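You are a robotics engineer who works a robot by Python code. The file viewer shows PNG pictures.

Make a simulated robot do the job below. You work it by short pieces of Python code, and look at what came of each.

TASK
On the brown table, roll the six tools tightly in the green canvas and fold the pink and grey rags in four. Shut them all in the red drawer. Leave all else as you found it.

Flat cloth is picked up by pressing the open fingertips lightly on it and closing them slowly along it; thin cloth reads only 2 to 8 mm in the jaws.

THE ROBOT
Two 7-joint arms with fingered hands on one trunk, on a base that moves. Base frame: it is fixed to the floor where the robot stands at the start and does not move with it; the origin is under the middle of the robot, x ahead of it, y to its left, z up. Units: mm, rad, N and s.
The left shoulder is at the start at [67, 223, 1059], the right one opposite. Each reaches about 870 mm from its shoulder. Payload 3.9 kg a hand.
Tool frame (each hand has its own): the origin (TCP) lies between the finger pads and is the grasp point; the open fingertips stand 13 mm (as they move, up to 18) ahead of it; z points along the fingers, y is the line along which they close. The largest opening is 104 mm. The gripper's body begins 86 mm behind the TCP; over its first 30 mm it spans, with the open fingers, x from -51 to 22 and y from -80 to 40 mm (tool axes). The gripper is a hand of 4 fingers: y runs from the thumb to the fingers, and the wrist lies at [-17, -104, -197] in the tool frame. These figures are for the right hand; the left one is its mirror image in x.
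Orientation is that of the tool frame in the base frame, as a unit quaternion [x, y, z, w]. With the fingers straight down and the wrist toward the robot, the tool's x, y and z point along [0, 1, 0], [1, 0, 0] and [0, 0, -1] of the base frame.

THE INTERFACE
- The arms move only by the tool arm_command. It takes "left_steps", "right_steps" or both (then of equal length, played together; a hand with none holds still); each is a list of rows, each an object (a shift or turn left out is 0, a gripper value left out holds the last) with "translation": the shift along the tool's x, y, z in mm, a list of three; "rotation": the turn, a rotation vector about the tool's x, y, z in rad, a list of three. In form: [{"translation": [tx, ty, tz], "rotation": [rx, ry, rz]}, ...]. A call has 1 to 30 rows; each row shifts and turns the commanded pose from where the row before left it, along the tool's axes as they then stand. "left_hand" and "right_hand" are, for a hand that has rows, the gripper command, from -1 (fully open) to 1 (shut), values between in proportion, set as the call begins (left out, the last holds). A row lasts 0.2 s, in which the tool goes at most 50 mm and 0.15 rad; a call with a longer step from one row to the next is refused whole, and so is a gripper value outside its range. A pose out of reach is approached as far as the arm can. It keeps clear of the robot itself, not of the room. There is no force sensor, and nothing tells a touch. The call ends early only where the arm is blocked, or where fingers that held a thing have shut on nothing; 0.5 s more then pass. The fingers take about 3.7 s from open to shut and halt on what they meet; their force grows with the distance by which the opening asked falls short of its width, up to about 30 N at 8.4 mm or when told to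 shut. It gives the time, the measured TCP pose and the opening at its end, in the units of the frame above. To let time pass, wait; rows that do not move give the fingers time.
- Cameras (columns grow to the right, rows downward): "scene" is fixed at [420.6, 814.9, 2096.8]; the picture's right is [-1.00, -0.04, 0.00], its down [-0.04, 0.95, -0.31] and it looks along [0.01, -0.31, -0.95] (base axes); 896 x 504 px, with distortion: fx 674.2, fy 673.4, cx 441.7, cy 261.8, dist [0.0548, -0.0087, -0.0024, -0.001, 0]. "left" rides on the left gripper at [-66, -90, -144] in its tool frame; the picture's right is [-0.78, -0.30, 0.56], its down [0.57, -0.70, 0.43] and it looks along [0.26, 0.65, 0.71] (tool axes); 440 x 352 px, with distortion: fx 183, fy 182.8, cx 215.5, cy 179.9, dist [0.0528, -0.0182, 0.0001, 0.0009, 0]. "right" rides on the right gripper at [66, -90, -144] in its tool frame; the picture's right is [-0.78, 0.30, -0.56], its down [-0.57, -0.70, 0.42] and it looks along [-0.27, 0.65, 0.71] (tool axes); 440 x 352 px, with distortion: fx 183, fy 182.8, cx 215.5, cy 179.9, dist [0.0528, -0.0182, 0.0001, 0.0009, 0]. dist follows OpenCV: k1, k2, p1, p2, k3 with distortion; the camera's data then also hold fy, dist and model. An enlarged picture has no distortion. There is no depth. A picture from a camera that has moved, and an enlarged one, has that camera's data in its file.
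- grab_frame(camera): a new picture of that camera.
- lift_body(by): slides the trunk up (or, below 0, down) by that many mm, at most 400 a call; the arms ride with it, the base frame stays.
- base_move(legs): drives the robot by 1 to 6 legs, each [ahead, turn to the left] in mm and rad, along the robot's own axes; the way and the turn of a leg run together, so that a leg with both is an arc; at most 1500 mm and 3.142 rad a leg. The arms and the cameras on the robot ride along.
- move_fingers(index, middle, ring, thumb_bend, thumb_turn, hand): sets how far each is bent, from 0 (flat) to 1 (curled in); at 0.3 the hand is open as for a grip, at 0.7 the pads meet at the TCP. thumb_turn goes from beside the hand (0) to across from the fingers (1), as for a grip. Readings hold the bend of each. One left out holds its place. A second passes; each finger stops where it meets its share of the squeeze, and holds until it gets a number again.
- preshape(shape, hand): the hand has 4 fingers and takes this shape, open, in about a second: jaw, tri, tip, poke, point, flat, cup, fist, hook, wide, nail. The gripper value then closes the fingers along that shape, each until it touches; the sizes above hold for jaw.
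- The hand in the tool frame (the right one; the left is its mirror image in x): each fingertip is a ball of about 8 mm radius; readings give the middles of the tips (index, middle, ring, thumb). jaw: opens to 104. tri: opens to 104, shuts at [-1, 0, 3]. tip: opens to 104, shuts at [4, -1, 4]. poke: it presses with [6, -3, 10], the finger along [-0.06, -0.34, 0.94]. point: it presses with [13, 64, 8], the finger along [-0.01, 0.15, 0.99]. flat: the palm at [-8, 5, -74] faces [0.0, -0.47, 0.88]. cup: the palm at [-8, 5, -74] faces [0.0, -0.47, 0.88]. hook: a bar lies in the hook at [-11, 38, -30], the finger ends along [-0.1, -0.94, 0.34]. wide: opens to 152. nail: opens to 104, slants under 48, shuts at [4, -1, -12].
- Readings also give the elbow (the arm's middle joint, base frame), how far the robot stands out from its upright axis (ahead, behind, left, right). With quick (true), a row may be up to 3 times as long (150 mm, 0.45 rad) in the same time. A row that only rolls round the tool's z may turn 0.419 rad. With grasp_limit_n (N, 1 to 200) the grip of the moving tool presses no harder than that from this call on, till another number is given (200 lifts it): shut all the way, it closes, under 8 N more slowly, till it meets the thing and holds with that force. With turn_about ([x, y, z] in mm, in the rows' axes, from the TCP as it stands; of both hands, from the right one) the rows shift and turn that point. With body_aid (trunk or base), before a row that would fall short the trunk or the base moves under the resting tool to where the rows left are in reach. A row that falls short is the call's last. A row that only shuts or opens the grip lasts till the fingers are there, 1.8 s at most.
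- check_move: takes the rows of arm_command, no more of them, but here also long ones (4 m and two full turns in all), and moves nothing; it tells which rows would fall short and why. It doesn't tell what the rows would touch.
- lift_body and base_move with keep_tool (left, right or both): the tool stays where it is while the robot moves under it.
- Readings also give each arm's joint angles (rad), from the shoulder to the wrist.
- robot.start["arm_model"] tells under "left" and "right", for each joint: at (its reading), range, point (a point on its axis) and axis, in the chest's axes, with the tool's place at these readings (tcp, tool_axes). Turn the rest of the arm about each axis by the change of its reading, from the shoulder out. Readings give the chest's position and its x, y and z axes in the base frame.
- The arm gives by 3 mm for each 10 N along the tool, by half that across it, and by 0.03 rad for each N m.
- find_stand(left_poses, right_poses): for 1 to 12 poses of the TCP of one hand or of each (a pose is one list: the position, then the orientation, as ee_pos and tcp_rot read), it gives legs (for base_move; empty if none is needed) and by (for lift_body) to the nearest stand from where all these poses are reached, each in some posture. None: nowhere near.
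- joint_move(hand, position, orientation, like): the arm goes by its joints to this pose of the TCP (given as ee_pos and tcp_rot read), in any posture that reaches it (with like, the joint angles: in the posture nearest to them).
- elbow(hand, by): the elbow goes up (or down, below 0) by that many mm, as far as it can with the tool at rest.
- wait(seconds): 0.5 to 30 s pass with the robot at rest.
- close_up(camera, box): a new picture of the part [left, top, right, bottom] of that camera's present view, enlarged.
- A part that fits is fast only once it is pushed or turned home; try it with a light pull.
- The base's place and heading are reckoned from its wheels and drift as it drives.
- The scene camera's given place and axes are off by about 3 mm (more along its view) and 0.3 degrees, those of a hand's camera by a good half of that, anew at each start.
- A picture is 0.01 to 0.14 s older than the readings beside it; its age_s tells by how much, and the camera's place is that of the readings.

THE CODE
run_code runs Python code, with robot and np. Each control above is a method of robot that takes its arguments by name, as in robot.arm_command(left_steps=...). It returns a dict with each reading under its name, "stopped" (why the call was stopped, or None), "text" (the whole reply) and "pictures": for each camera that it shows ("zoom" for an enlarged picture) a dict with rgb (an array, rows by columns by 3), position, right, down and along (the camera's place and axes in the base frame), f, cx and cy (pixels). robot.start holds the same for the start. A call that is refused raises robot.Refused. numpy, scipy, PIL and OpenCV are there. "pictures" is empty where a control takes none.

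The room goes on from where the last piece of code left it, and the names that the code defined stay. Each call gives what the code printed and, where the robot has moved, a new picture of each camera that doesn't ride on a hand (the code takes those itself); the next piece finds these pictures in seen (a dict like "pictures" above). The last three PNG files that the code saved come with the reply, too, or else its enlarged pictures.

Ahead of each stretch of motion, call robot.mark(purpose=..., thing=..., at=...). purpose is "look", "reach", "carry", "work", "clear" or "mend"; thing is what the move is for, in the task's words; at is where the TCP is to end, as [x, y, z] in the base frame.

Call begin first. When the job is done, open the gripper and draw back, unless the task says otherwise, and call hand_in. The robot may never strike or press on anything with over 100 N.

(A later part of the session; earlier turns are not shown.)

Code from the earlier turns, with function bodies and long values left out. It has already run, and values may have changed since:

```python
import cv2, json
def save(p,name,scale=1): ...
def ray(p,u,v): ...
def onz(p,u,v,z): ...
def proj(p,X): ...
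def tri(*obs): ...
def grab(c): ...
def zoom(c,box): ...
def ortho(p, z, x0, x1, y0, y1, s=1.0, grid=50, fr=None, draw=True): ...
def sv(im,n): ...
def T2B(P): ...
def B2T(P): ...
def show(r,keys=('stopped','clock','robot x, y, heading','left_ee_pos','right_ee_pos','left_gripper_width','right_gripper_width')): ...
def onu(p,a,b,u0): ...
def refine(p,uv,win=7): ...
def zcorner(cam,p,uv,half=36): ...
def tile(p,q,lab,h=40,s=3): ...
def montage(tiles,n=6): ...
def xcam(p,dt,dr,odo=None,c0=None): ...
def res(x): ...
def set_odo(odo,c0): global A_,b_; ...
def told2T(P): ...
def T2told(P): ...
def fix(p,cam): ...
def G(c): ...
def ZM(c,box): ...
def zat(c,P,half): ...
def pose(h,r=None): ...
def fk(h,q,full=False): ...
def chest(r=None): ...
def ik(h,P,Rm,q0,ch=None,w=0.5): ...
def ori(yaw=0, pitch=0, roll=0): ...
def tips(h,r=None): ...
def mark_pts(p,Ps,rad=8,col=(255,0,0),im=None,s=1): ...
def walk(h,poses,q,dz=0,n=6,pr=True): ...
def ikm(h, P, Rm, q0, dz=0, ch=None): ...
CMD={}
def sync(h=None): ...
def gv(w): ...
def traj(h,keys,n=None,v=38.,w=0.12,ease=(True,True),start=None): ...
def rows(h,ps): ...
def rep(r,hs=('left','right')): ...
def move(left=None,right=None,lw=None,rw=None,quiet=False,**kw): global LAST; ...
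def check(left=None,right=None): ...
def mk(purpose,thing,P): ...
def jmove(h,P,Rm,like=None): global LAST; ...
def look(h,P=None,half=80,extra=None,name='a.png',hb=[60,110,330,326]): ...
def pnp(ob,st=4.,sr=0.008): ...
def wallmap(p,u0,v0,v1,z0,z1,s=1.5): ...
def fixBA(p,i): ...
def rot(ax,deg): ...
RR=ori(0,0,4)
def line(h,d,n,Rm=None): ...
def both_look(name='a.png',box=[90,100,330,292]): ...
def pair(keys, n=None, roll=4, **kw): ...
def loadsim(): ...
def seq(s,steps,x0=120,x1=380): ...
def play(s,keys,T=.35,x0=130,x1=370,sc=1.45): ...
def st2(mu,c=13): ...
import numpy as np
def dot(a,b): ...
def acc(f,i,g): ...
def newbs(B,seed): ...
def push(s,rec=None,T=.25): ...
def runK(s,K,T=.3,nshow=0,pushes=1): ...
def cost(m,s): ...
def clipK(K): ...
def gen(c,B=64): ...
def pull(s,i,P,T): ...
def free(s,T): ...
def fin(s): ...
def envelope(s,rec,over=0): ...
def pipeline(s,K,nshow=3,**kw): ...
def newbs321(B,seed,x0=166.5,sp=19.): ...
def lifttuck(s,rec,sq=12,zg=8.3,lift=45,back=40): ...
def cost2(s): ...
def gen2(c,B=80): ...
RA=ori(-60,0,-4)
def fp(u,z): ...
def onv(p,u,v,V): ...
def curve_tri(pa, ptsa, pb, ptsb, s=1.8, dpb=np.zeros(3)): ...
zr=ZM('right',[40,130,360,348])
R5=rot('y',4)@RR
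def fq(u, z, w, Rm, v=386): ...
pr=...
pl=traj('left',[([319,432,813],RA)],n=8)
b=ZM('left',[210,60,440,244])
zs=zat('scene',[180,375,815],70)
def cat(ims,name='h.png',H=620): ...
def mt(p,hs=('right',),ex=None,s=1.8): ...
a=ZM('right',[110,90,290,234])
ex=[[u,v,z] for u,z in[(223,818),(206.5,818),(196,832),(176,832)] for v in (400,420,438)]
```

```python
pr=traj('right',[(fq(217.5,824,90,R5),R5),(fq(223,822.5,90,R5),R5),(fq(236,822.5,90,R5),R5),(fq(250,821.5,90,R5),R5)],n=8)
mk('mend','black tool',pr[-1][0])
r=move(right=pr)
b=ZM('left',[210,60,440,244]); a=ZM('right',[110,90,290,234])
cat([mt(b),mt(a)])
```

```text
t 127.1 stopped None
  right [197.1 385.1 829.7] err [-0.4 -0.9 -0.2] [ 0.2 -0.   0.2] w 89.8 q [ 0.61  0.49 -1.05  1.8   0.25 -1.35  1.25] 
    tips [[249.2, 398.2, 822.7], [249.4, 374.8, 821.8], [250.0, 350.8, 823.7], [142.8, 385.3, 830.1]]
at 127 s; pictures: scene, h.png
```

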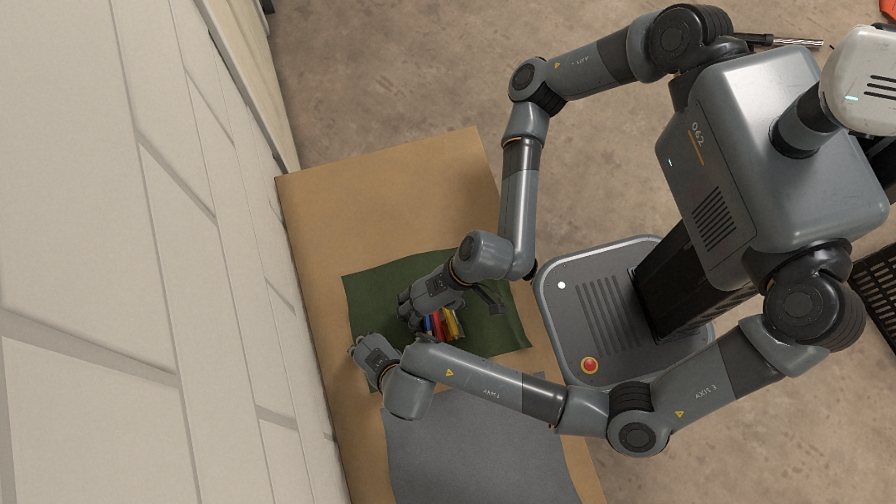

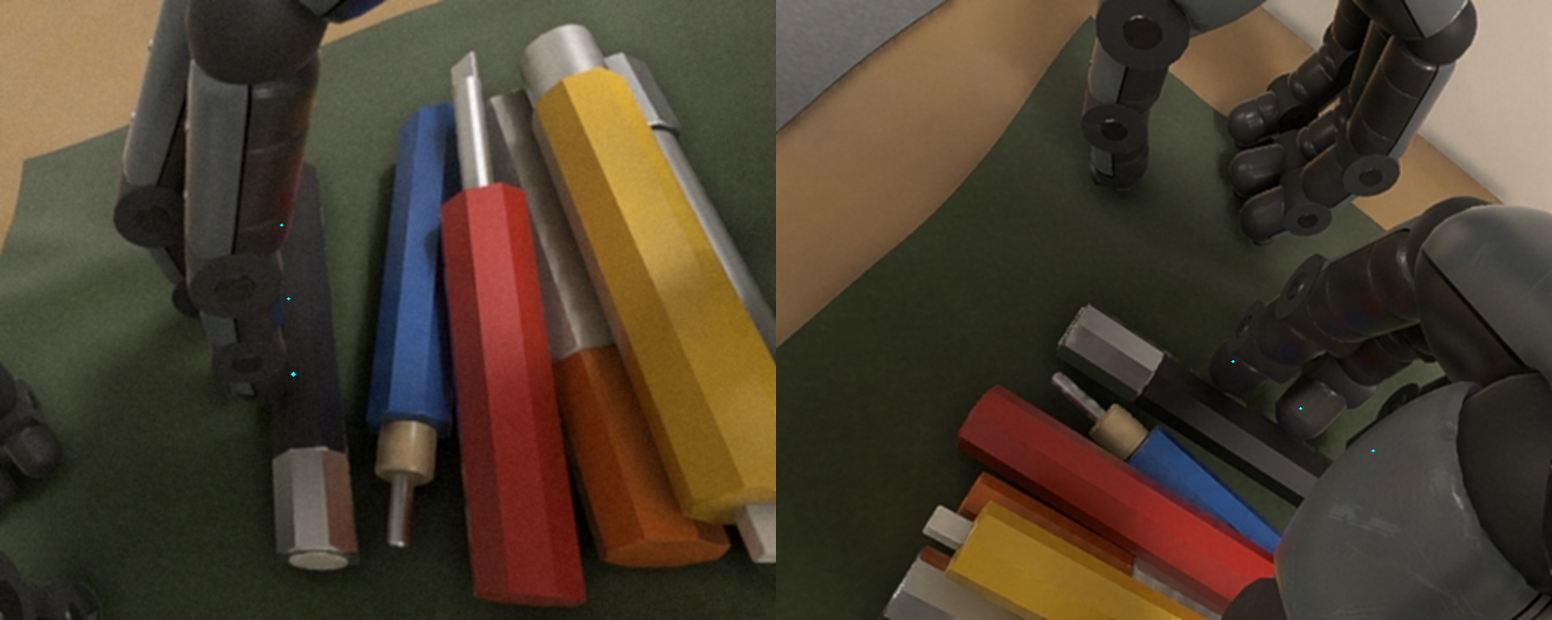

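```python
zs=zat('scene',[200,385,815],60); zl=ZM('left',[240,60,440,260]); zr=ZM('right',[130,140,290,268])
cat([ortho(zs,816,140,280,290,460,4.5,grid=10),ortho(zl,816,140,280,290,460,4.5,grid=10)],'o.png',H=630)
sv(ortho(zr,816,140,280,340,460,4.5,grid=10),'o2.png')
```

```text
at 127 s; pictures: o.png, o2.png
```

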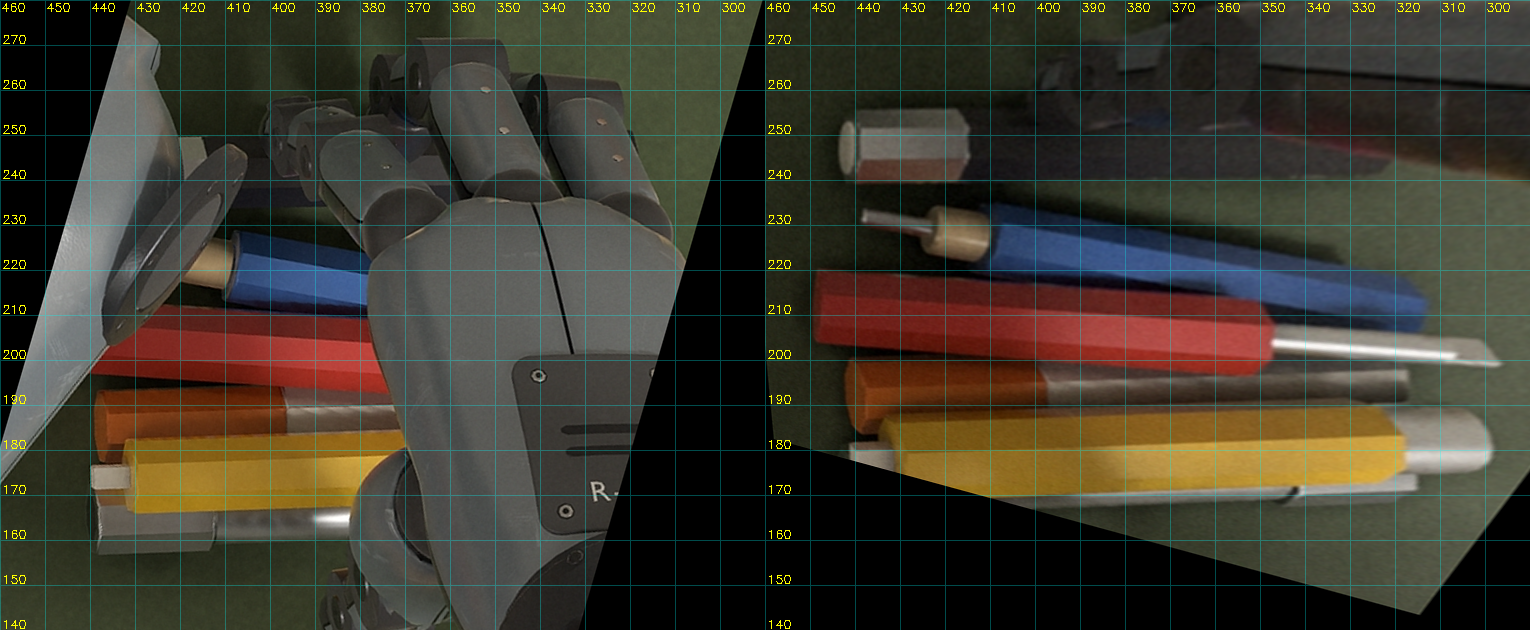

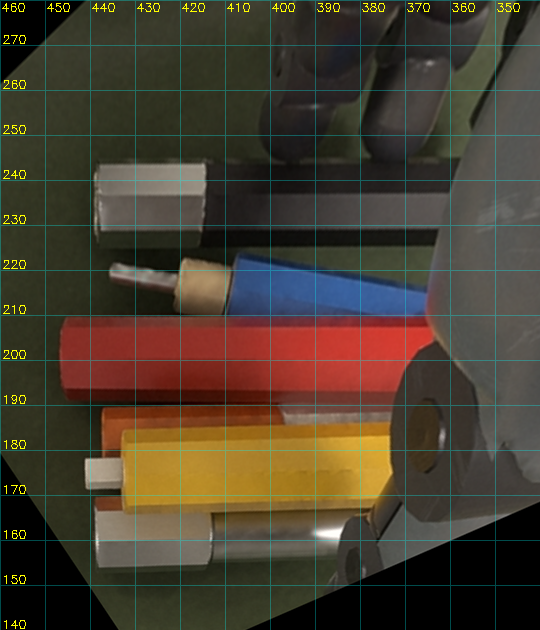

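```python
R15=rot('y',15)@RR
pr=traj('right',[(fq(250,830,90,R5,384),R5),(fq(240,838,90,rot('y',8)@RR,383),rot('y',8)@RR),(fq(222,838,90,rot('y',13)@RR,382),rot('y',13)@RR),(fq(215.5,830,90,R15,382),R15),(fq(215.5,823.5,90,R15,382),R15)],n=7)
p2=traj('right',[(fq(222,822.3,90,R15,382),R15),(fq(255,822.3,90,R15,382),R15),(fq(269,821.5,90,R15,382),R15)],n=11,start=pr[-1])
mk('mend','blue tool',p2[-1][0])
r=move(right=pr+p2)
def views(u0=140,u1=300,z=816,name='o.png'):
    zs=zat('scene',[(u0+u1)/2,385,815],70); zl=ZM('left',[200,50,440,260]); zr=ZM('right',[110,130,310,290])
    cat([ortho(zs,z,u0,u1,290,460,4,grid=10),ortho(zl,z,u0,u1,290,460,4,grid=10)],name,H=int((u1-u0)*4))
    cat([mt(zl),mt(zr)]);return zs,zl,zr
zs,zl,zr=views()
```

```text
t 130.9 stopped None
  right [218.7 381.4 840.2] err [-0.4 -0.6  0.4] [ 0.1 -0.2  0.1] w 90.1 q [ 0.72  0.44 -0.96  1.65  0.53 -1.43  1.12] 
    tips [[268.5, 394.4, 823.5], [268.6, 371.0, 822.6], [269.5, 347.0, 824.4], [165.4, 381.7, 850.8]]
at 131 s; pictures: scene, o.png, h.png
```

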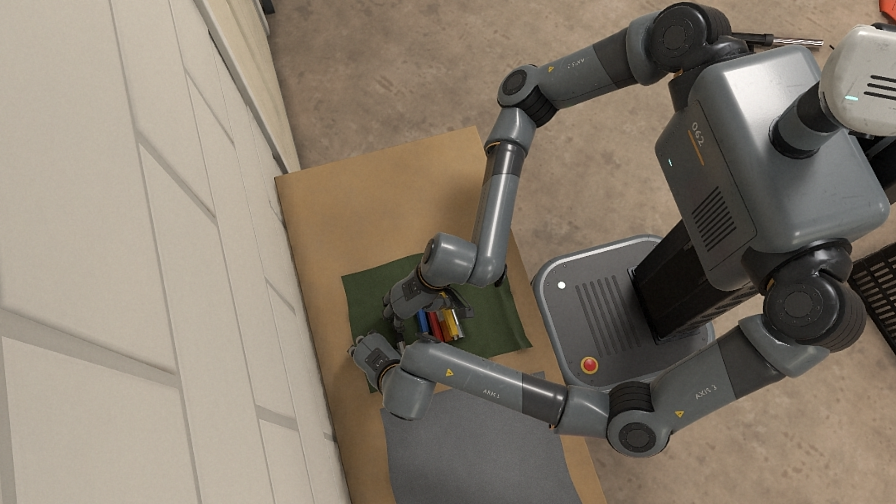

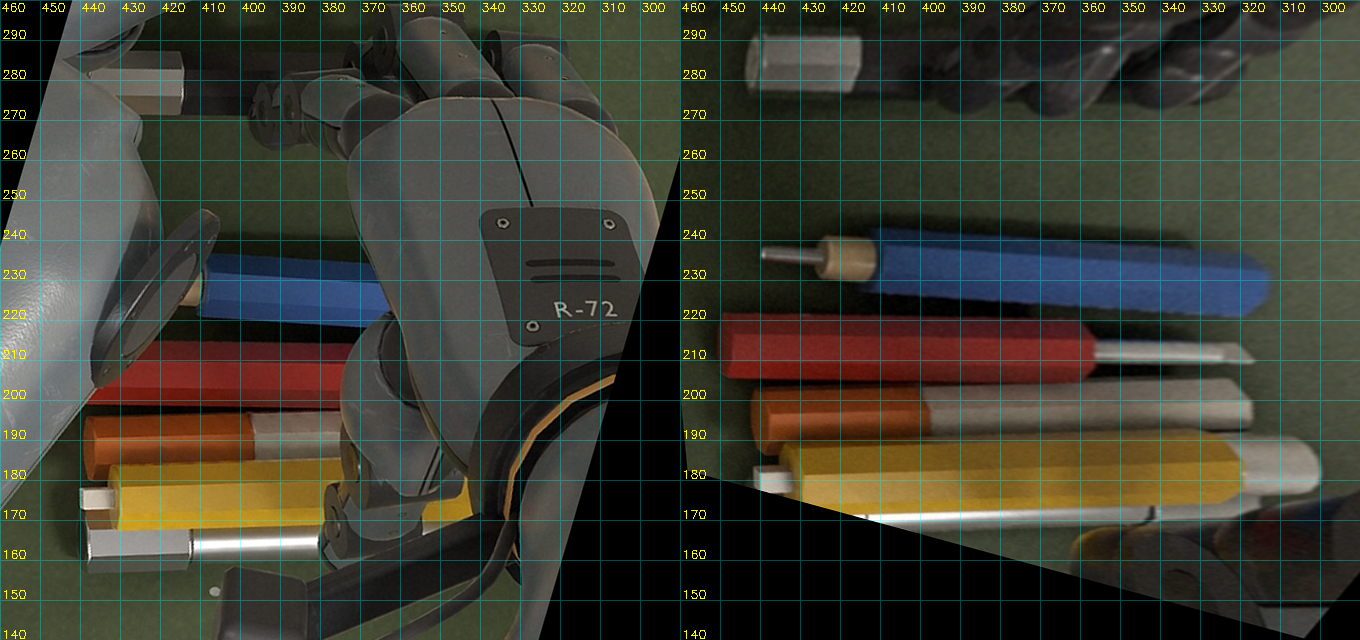

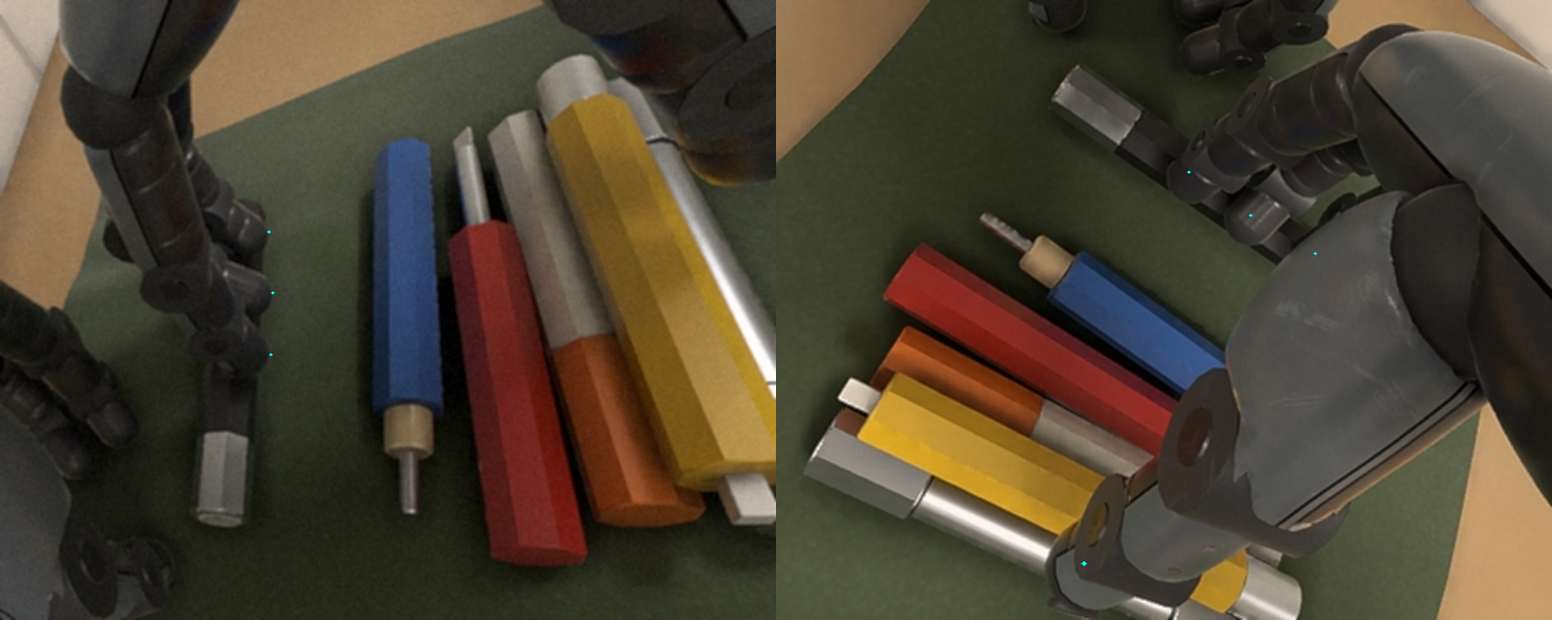

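```python
R12=rot('y',13)@RR
pr=traj('right',[(fq(265,830,90,R15,382),R15),(fq(250,836,90,R15,382),R15),(fq(226,836,90,R12,382),R12),(fq(219,829,90,R12,382),R12),(fq(218.5,823.3,90,R12,382),R12)],n=6)
p2=traj('right',[(fq(224,822.3,90,R12,382),R12),(fq(235,821.8,90,R12,382),R12)],n=4,start=pr[-1])
mk('mend','blue tool',p2[-1][0])
r=move(right=pr+p2)
zs,zl,zr=views()
```

```text
t 133.4 stopped None
  right [183.6 380.9 838.5] err [-0.9 -1.1  0.1] [ 0.3 -0.1  0.1] w 89.4 q [ 0.64  0.48 -0.99  1.8   0.44 -1.46  1.19] 
    tips [[234.0, 393.9, 823.6], [234.0, 370.5, 822.6], [234.9, 346.5, 824.3], [130.0, 381.1, 847.3]]
at 133 s; pictures: scene, o.png, h.png
```

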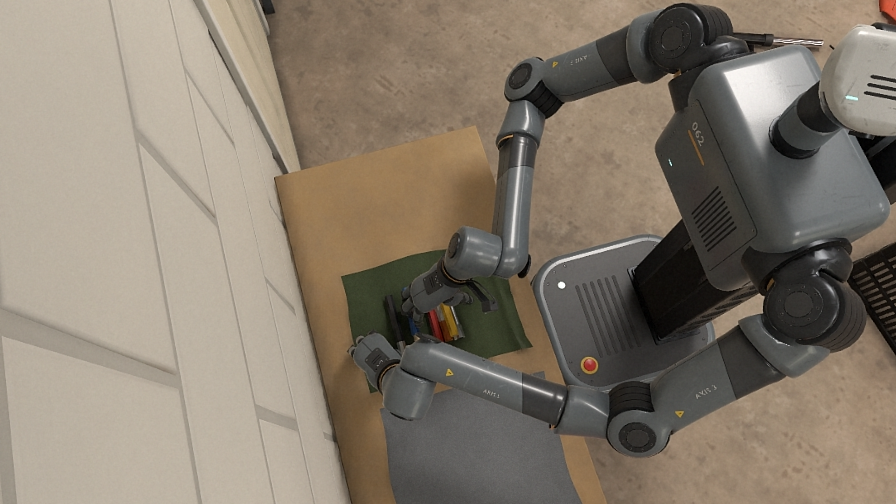

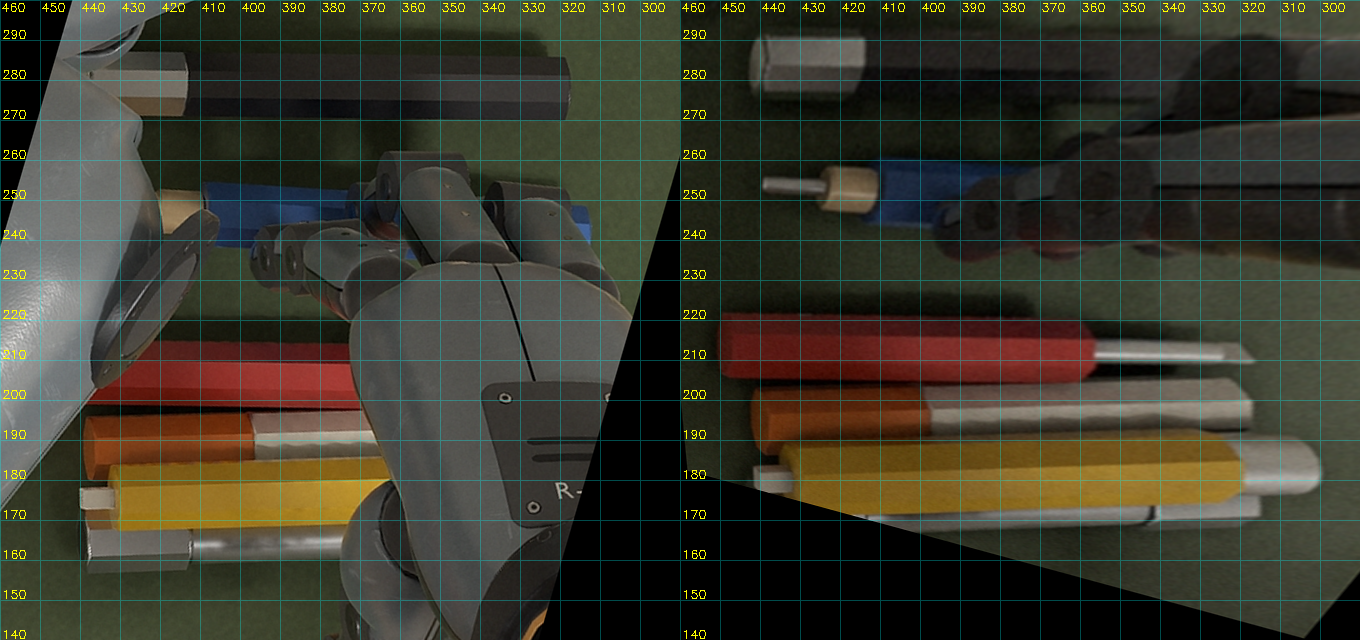

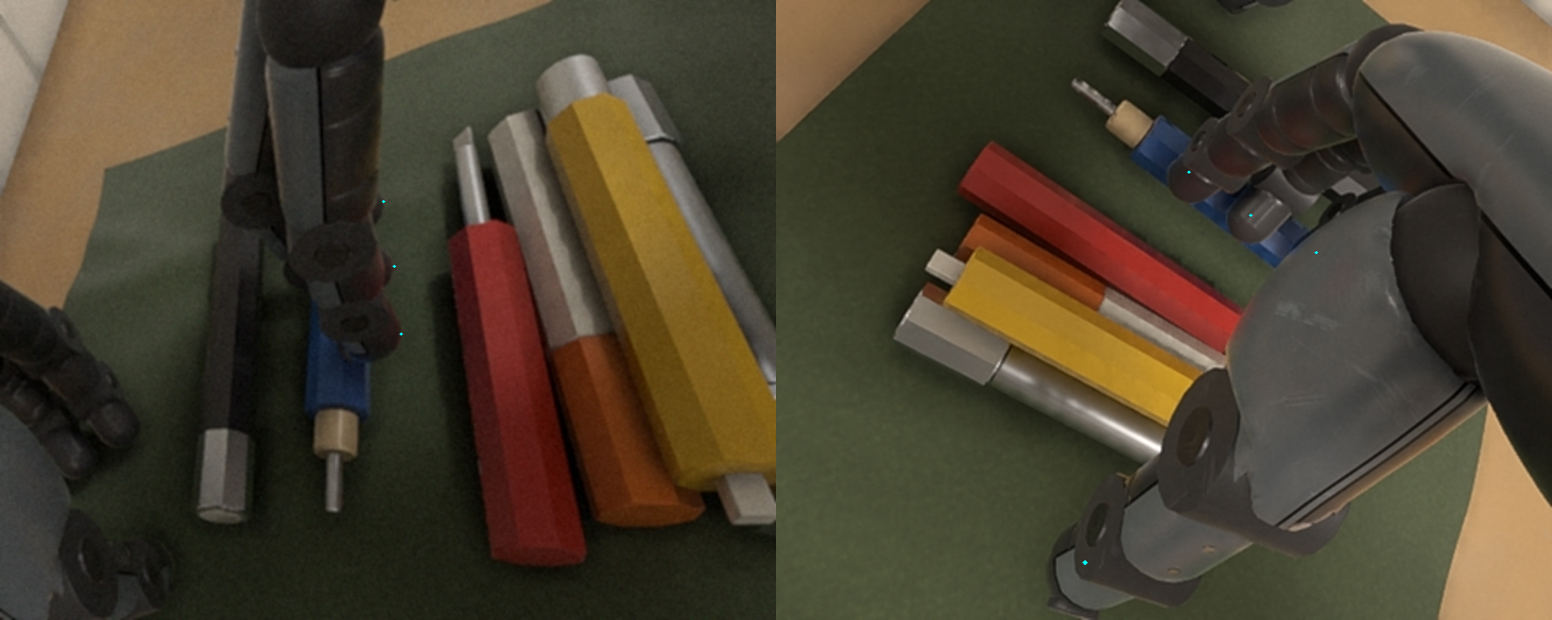

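```python
Rz0=ori(0,0,3)
pr=traj('right',[(fq(229,825,90,rot('y',9)@RR,390),rot('y',9)@RR),(fq(223.5,821,90,rot('y',4)@RR,396),rot('y',4)@RR),(fq(223,810.5,90,Rz0,397),Rz0)],n=5)
pl=line('left',[0,0,-1.5],2)
mk('mend','tools',[183,397,815])
r=move(left=pl,right=pr)
pr=traj('right',[([183,397,815],Rz0)],n=8,ease=(False,False))
r=move(right=pr+[pr[-1]],rw=42,grasp_limit_n=8)
zs,zl,zr=views(120,280)
```

```text
t 135.4 stopped None
  left [320.2 432.2 813.9] err [1.2 0.2 2.4] [ 0.1 -0.2 -0. ] w 34.3 q [ 0.82  0.42 -0.71  1.15  1.18 -1.02 -0.49] 
    tips [[323.7, 406.8, 809.9], [341.5, 416.8, 809.2], [360.6, 426.1, 811.9], [308.3, 453.7, 810.9]]
  right [169.8 396.  814.8] err [-0.2 -1.  -0.3] [ 0.2 -0.3 -0.2] w 89.4 q [ 0.57  0.5  -1.15  1.84  0.09 -1.35  1.35] 
    tips [[222.4, 408.7, 811.5], [222.5, 385.3, 811.0], [222.8, 361.3, 813.4], [115.7, 396.4, 811.1]]
t 137.7 stopped None
  right [182.6 395.4 815.2] err [-0.4 -1.6  0.2] [ 0.2 -0.3 -0.2] w 43.2 q [ 0.58  0.49 -1.13  1.8   0.11 -1.33  1.34] 
    tips [[211.9, 404.9, 812.1], [211.5, 384.7, 811.4], [212.3, 363.3, 813.3], [150.5, 395.5, 812.3]]
at 138 s; pictures: scene, o.png, h.png
```

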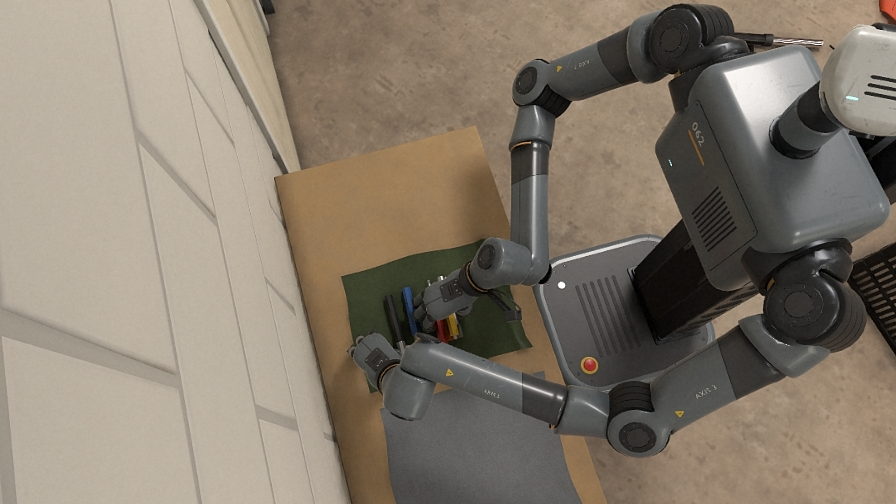

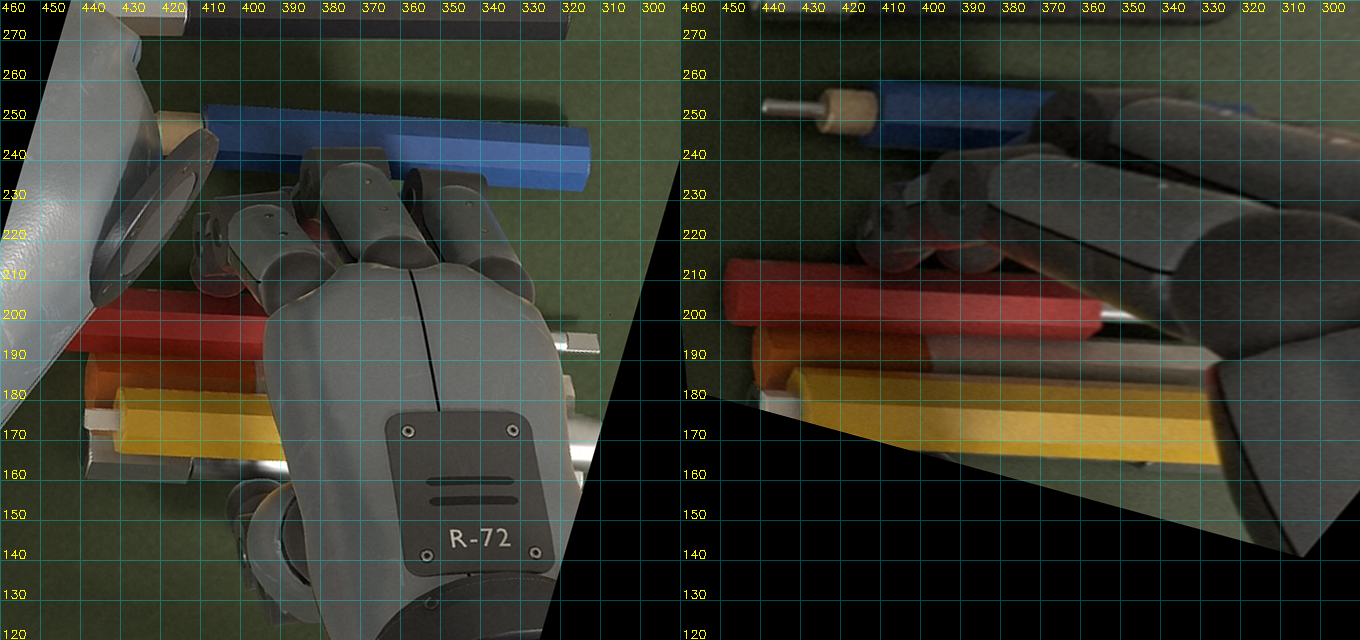

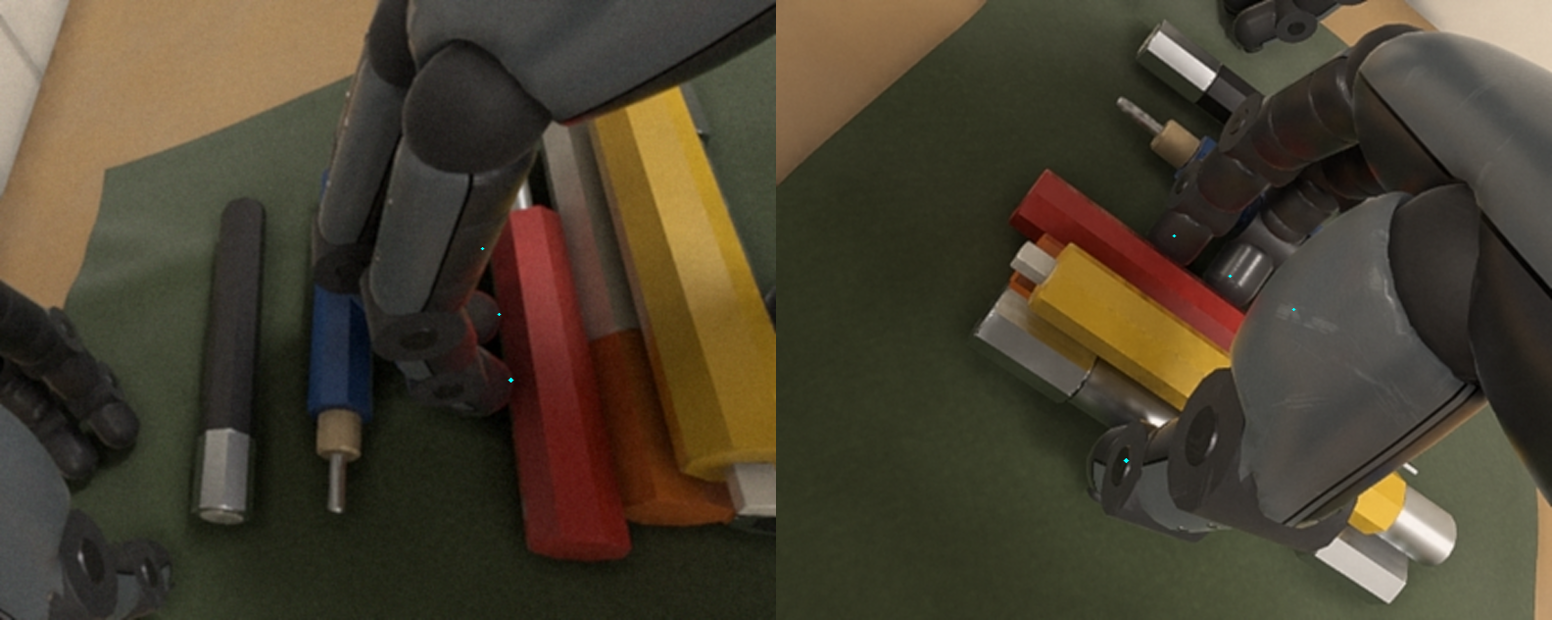

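```python
pr=traj('right',[([161,394,815],ori(3.2,0,3))],n=6)
mk('mend','tools',pr[-1][0])
r=move(right=pr)
zs,zl,zr=views(110,300)
ps=zat('scene',[200,375,802],110); sv(ortho(ps,802,20,400,220,540,2.2,grid=20),'o2.png')
```

```text
t 139.4 stopped None
  right [160.4 393.2 815.1] err [-0.6 -0.8  0.1] [ 0.3 -0.3 -0.1] w 42.6 q [ 0.55  0.53 -1.15  1.88  0.1  -1.32  1.31] 
    tips [[189.2, 404.3, 812.0], [189.7, 384.2, 811.9], [191.9, 362.8, 813.2], [129.9, 391.0, 811.8]]
at 139 s; pictures: scene, o.png, h.png, o2.png
```

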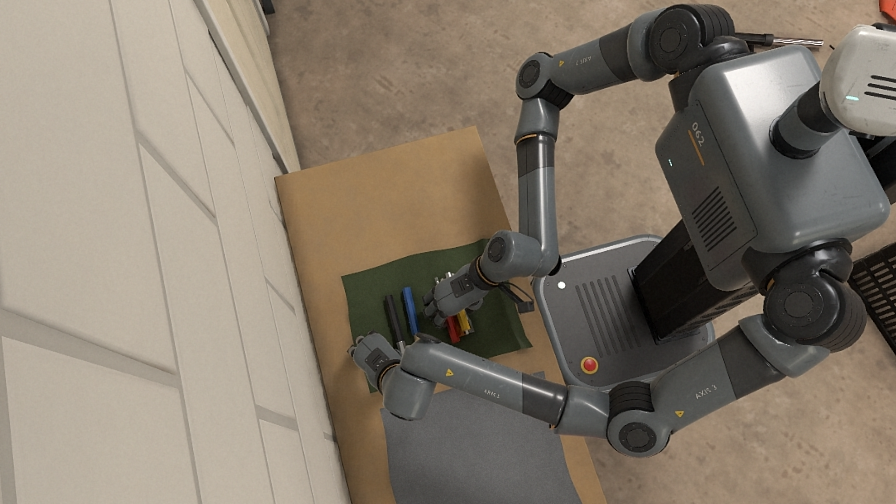

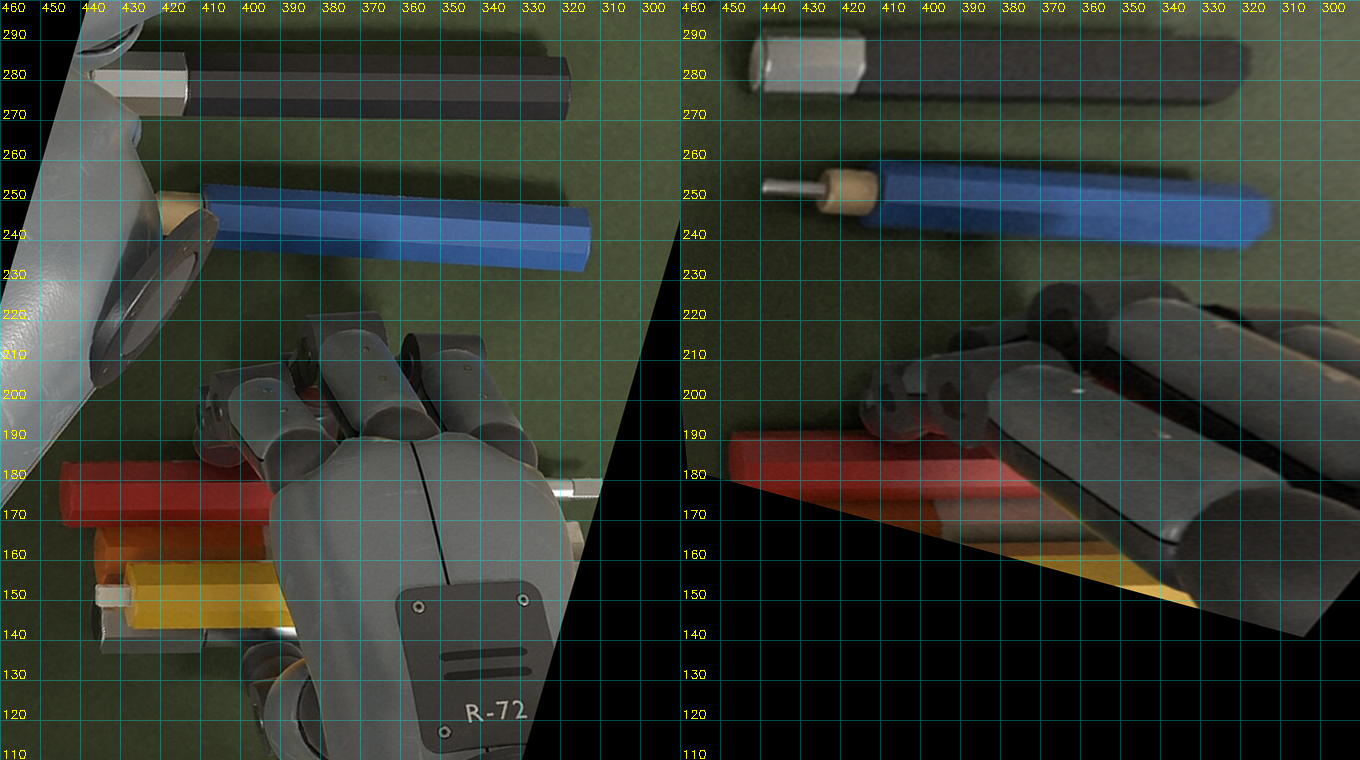

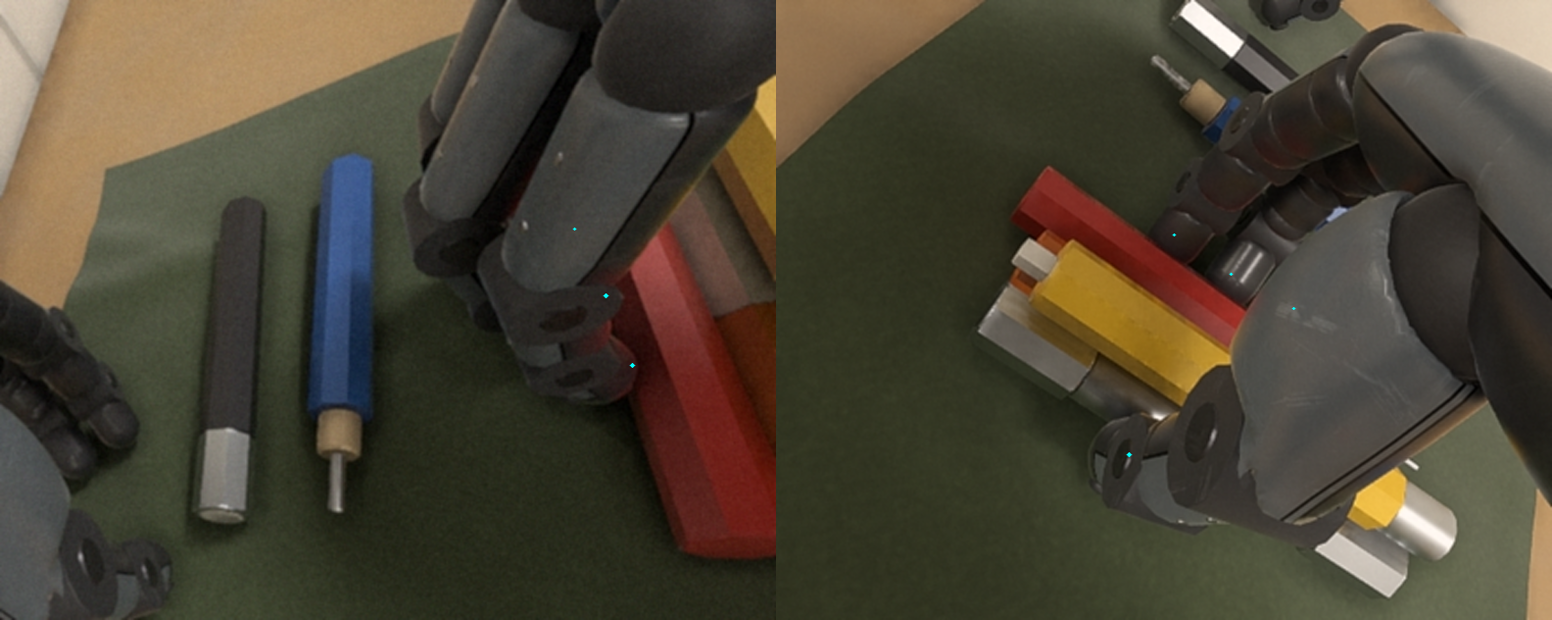

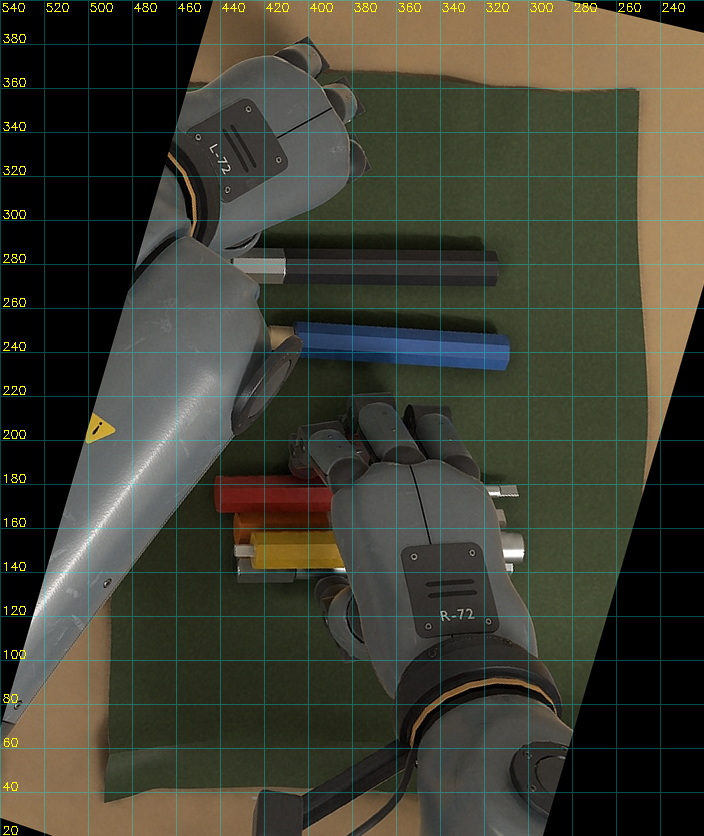

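```python
mk('reach','black tool',[280,383,814])
r=move(right=[CMD['right']]*2+traj('right',[([161,394,824],ori(3,0,3)),([163,393,850],ori(2,0,3))],n=3,ease=(True,False)),
       left=traj('left',[([317,436,830],RA),([295,490,852],ori(-58,0,-4))],n=5,ease=(True,False)),rw=54,grasp_limit_n=18)
r=move(right=traj('right',[([190,390,860],ori(1,0,3)),([255,385,852],Rz0),([280,383,832],Rz0)],n=7,ease=(False,True)),
       left=traj('left',[([255,535,856],ori(-55,0,-4)),([235,548,850],ori(-55,0,-4))],n=6,ease=(False,True)),rw=24)
zs=zat('scene',[220,385,815],70); zl=ZM('left',[130,20,370,212]); zr=ZM('right',[110,130,310,290])
sv(ortho(zs,816,110,330,290,460,4,grid=10),'o.png');cat([mt(zl),mt(zr)])
```

```text
t 141.4 stopped None
  left [296.  490.5 851.5] err [ 1.   0.5 -0.5] [ 0.3  0.2 -0.3] w 34.6 q [ 0.7   0.61 -0.64  1.44  1.2  -1.11 -0.4 ] 
    tips [[300.2, 465.3, 847.4], [317.7, 475.7, 846.6], [336.5, 485.7, 849.2], [283.4, 511.7, 848.6]]
  right [162.4 392.4 849.6] err [-0.6 -0.6 -0.4] [ 0.3 -0.2  0.2] w 54.5 q [ 0.57  0.53 -1.1   1.96  0.14 -1.41  1.29] 
    tips [[197.0, 404.0, 846.1], [196.9, 383.1, 845.6], [199.0, 360.9, 847.9], [126.8, 391.6, 846.5]]
t 143.3 stopped None
  left [235.9 548.3 849.9] err [ 0.9  0.3 -0.1] [ 0.1  0.1 -0.3] w 34.6 q [ 0.46  0.8  -0.54  1.75  1.2  -1.1  -0.33] 
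    tips [[241.4, 523.3, 845.9], [258.4, 534.7, 845.1], [276.6, 545.6, 847.7], [222.2, 568.8, 846.9]]
  right [279.5 382.  831.9] err [-0.5 -1.  -0.1] [-0.1 -0.3  0. ] w 23.8 q [ 0.76  0.43 -1.05  1.52  0.28 -1.2   1.2 ] 
    tips [[299.7, 391.3, 828.3], [298.4, 371.4, 828.1], [299.4, 351.0, 830.8], [258.5, 383.1, 828.2]]
at 143 s; pictures: scene, o.png, h.png
```

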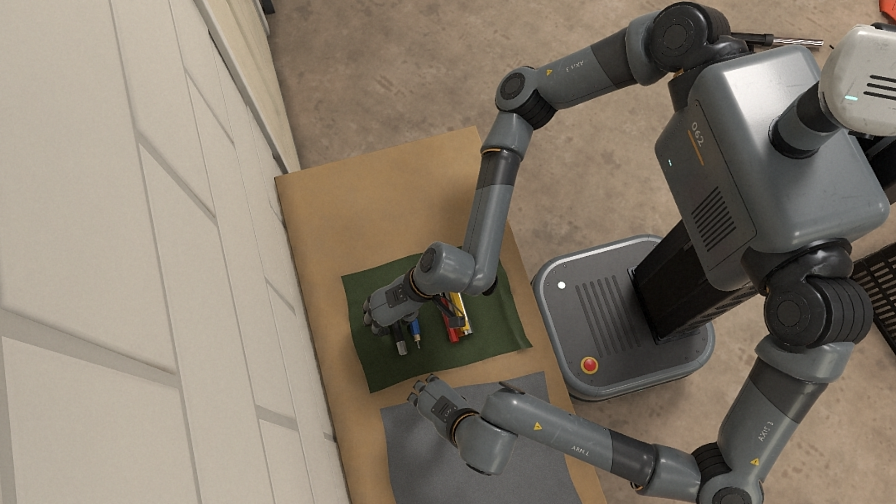

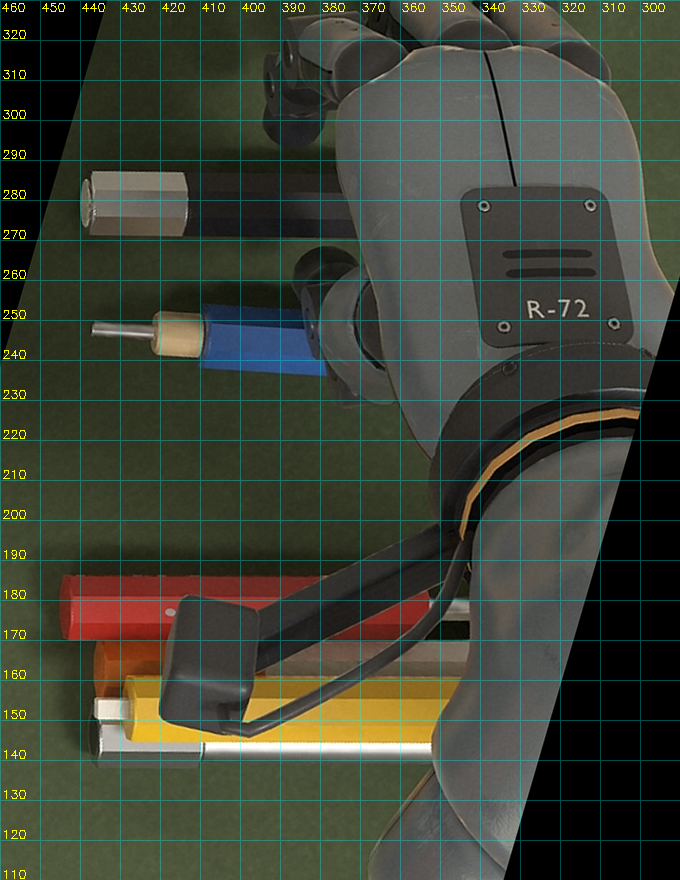

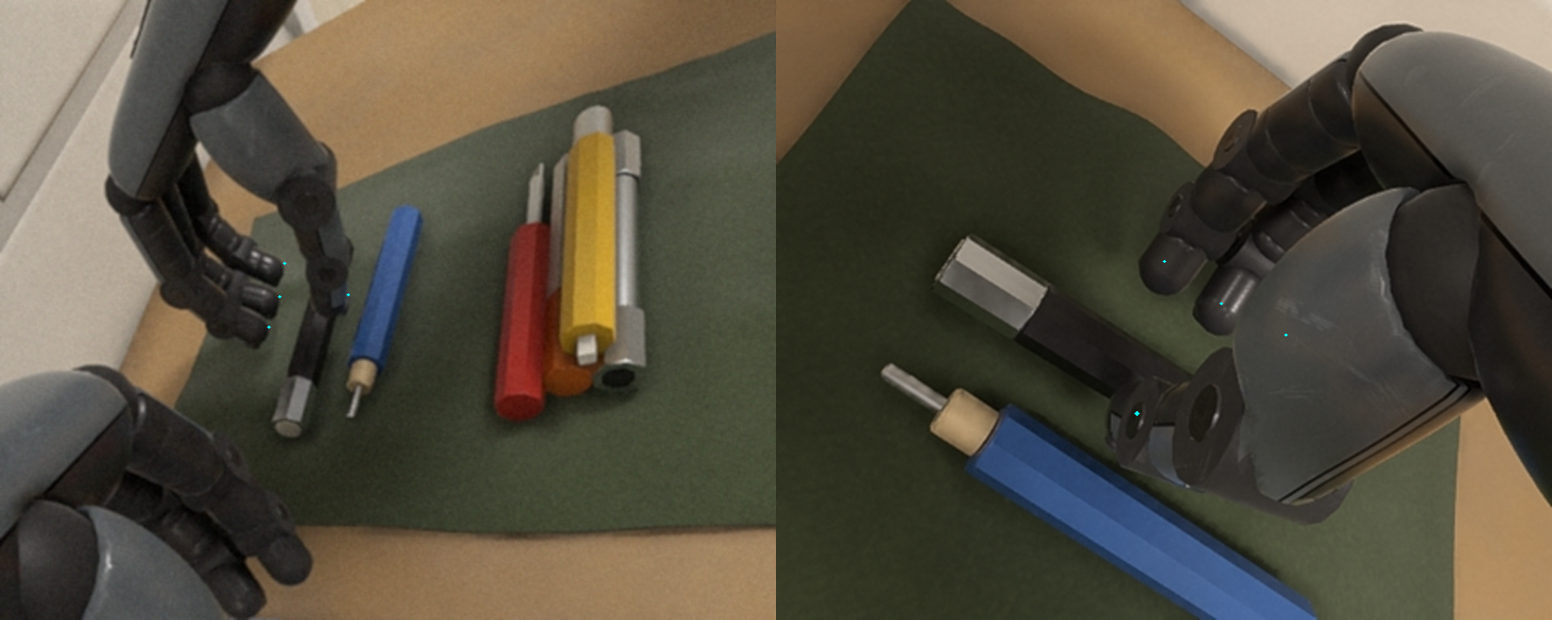

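```python
r=move(right=traj('right',[([280,383,813.8],Rz0)],n=3))
r=move(right=line('right',[-0.8,0,0],3),rw=0,grasp_limit_n=18)
mk('carry','black tool',[172,385,832])
R28=rot('y',27)@ori(3,0,3)
r=move(right=traj('right',[([279,383,830],Rz0),([250,384,852],rot('y',10)@ori(1,0,3)),([195,385,856],rot('y',24)@ori(3,0,3)),([176,385,846],R28)],n=8))
zs=zat('scene',[180,385,815],60); zl=ZM('left',[200,30,380,174]); zr=ZM('right',[110,130,310,290])
sv(ortho(zs,840,110,260,290,460,4,grid=10),'o.png');cat([mt(zl),mt(zr)])
```

```text
t 144.1 stopped None
  right [279.  382.9 813.5] err [-1.  -0.1 -0.3] [-0.1 -0.3  0. ] w 23.8 q [ 0.74  0.41 -1.07  1.48  0.26 -1.16  1.21] 
    tips [[299.2, 392.2, 809.9], [297.9, 372.4, 809.7], [298.9, 351.9, 812.4], [258.0, 384.1, 809.8]]
t 145.7 stopped None
  right [278.9 382.6 814. ] err [-0.3 -0.4  0.2] [-0.  -0.3  0. ] w 8.2 q [ 0.74  0.41 -1.07  1.48  0.26 -1.16  1.21] 
    tips [[293.2, 390.3, 810.7], [291.1, 371.8, 809.0], [289.4, 353.2, 812.7], [264.5, 383.2, 810.4]]
t 147.7 stopped None
  right [174.9 383.9 845.2] err [-1.1 -1.1 -0.8] [ 0.2 -0.1  0.2] w 8.2 q [ 0.74  0.44 -0.93  1.68  0.74 -1.57  1.06] 
    tips [[185.7, 392.4, 835.9], [184.0, 373.8, 834.9], [185.1, 355.2, 838.5], [160.4, 383.7, 848.5]]
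at 148 s; pictures: scene, o.png, h.png
```

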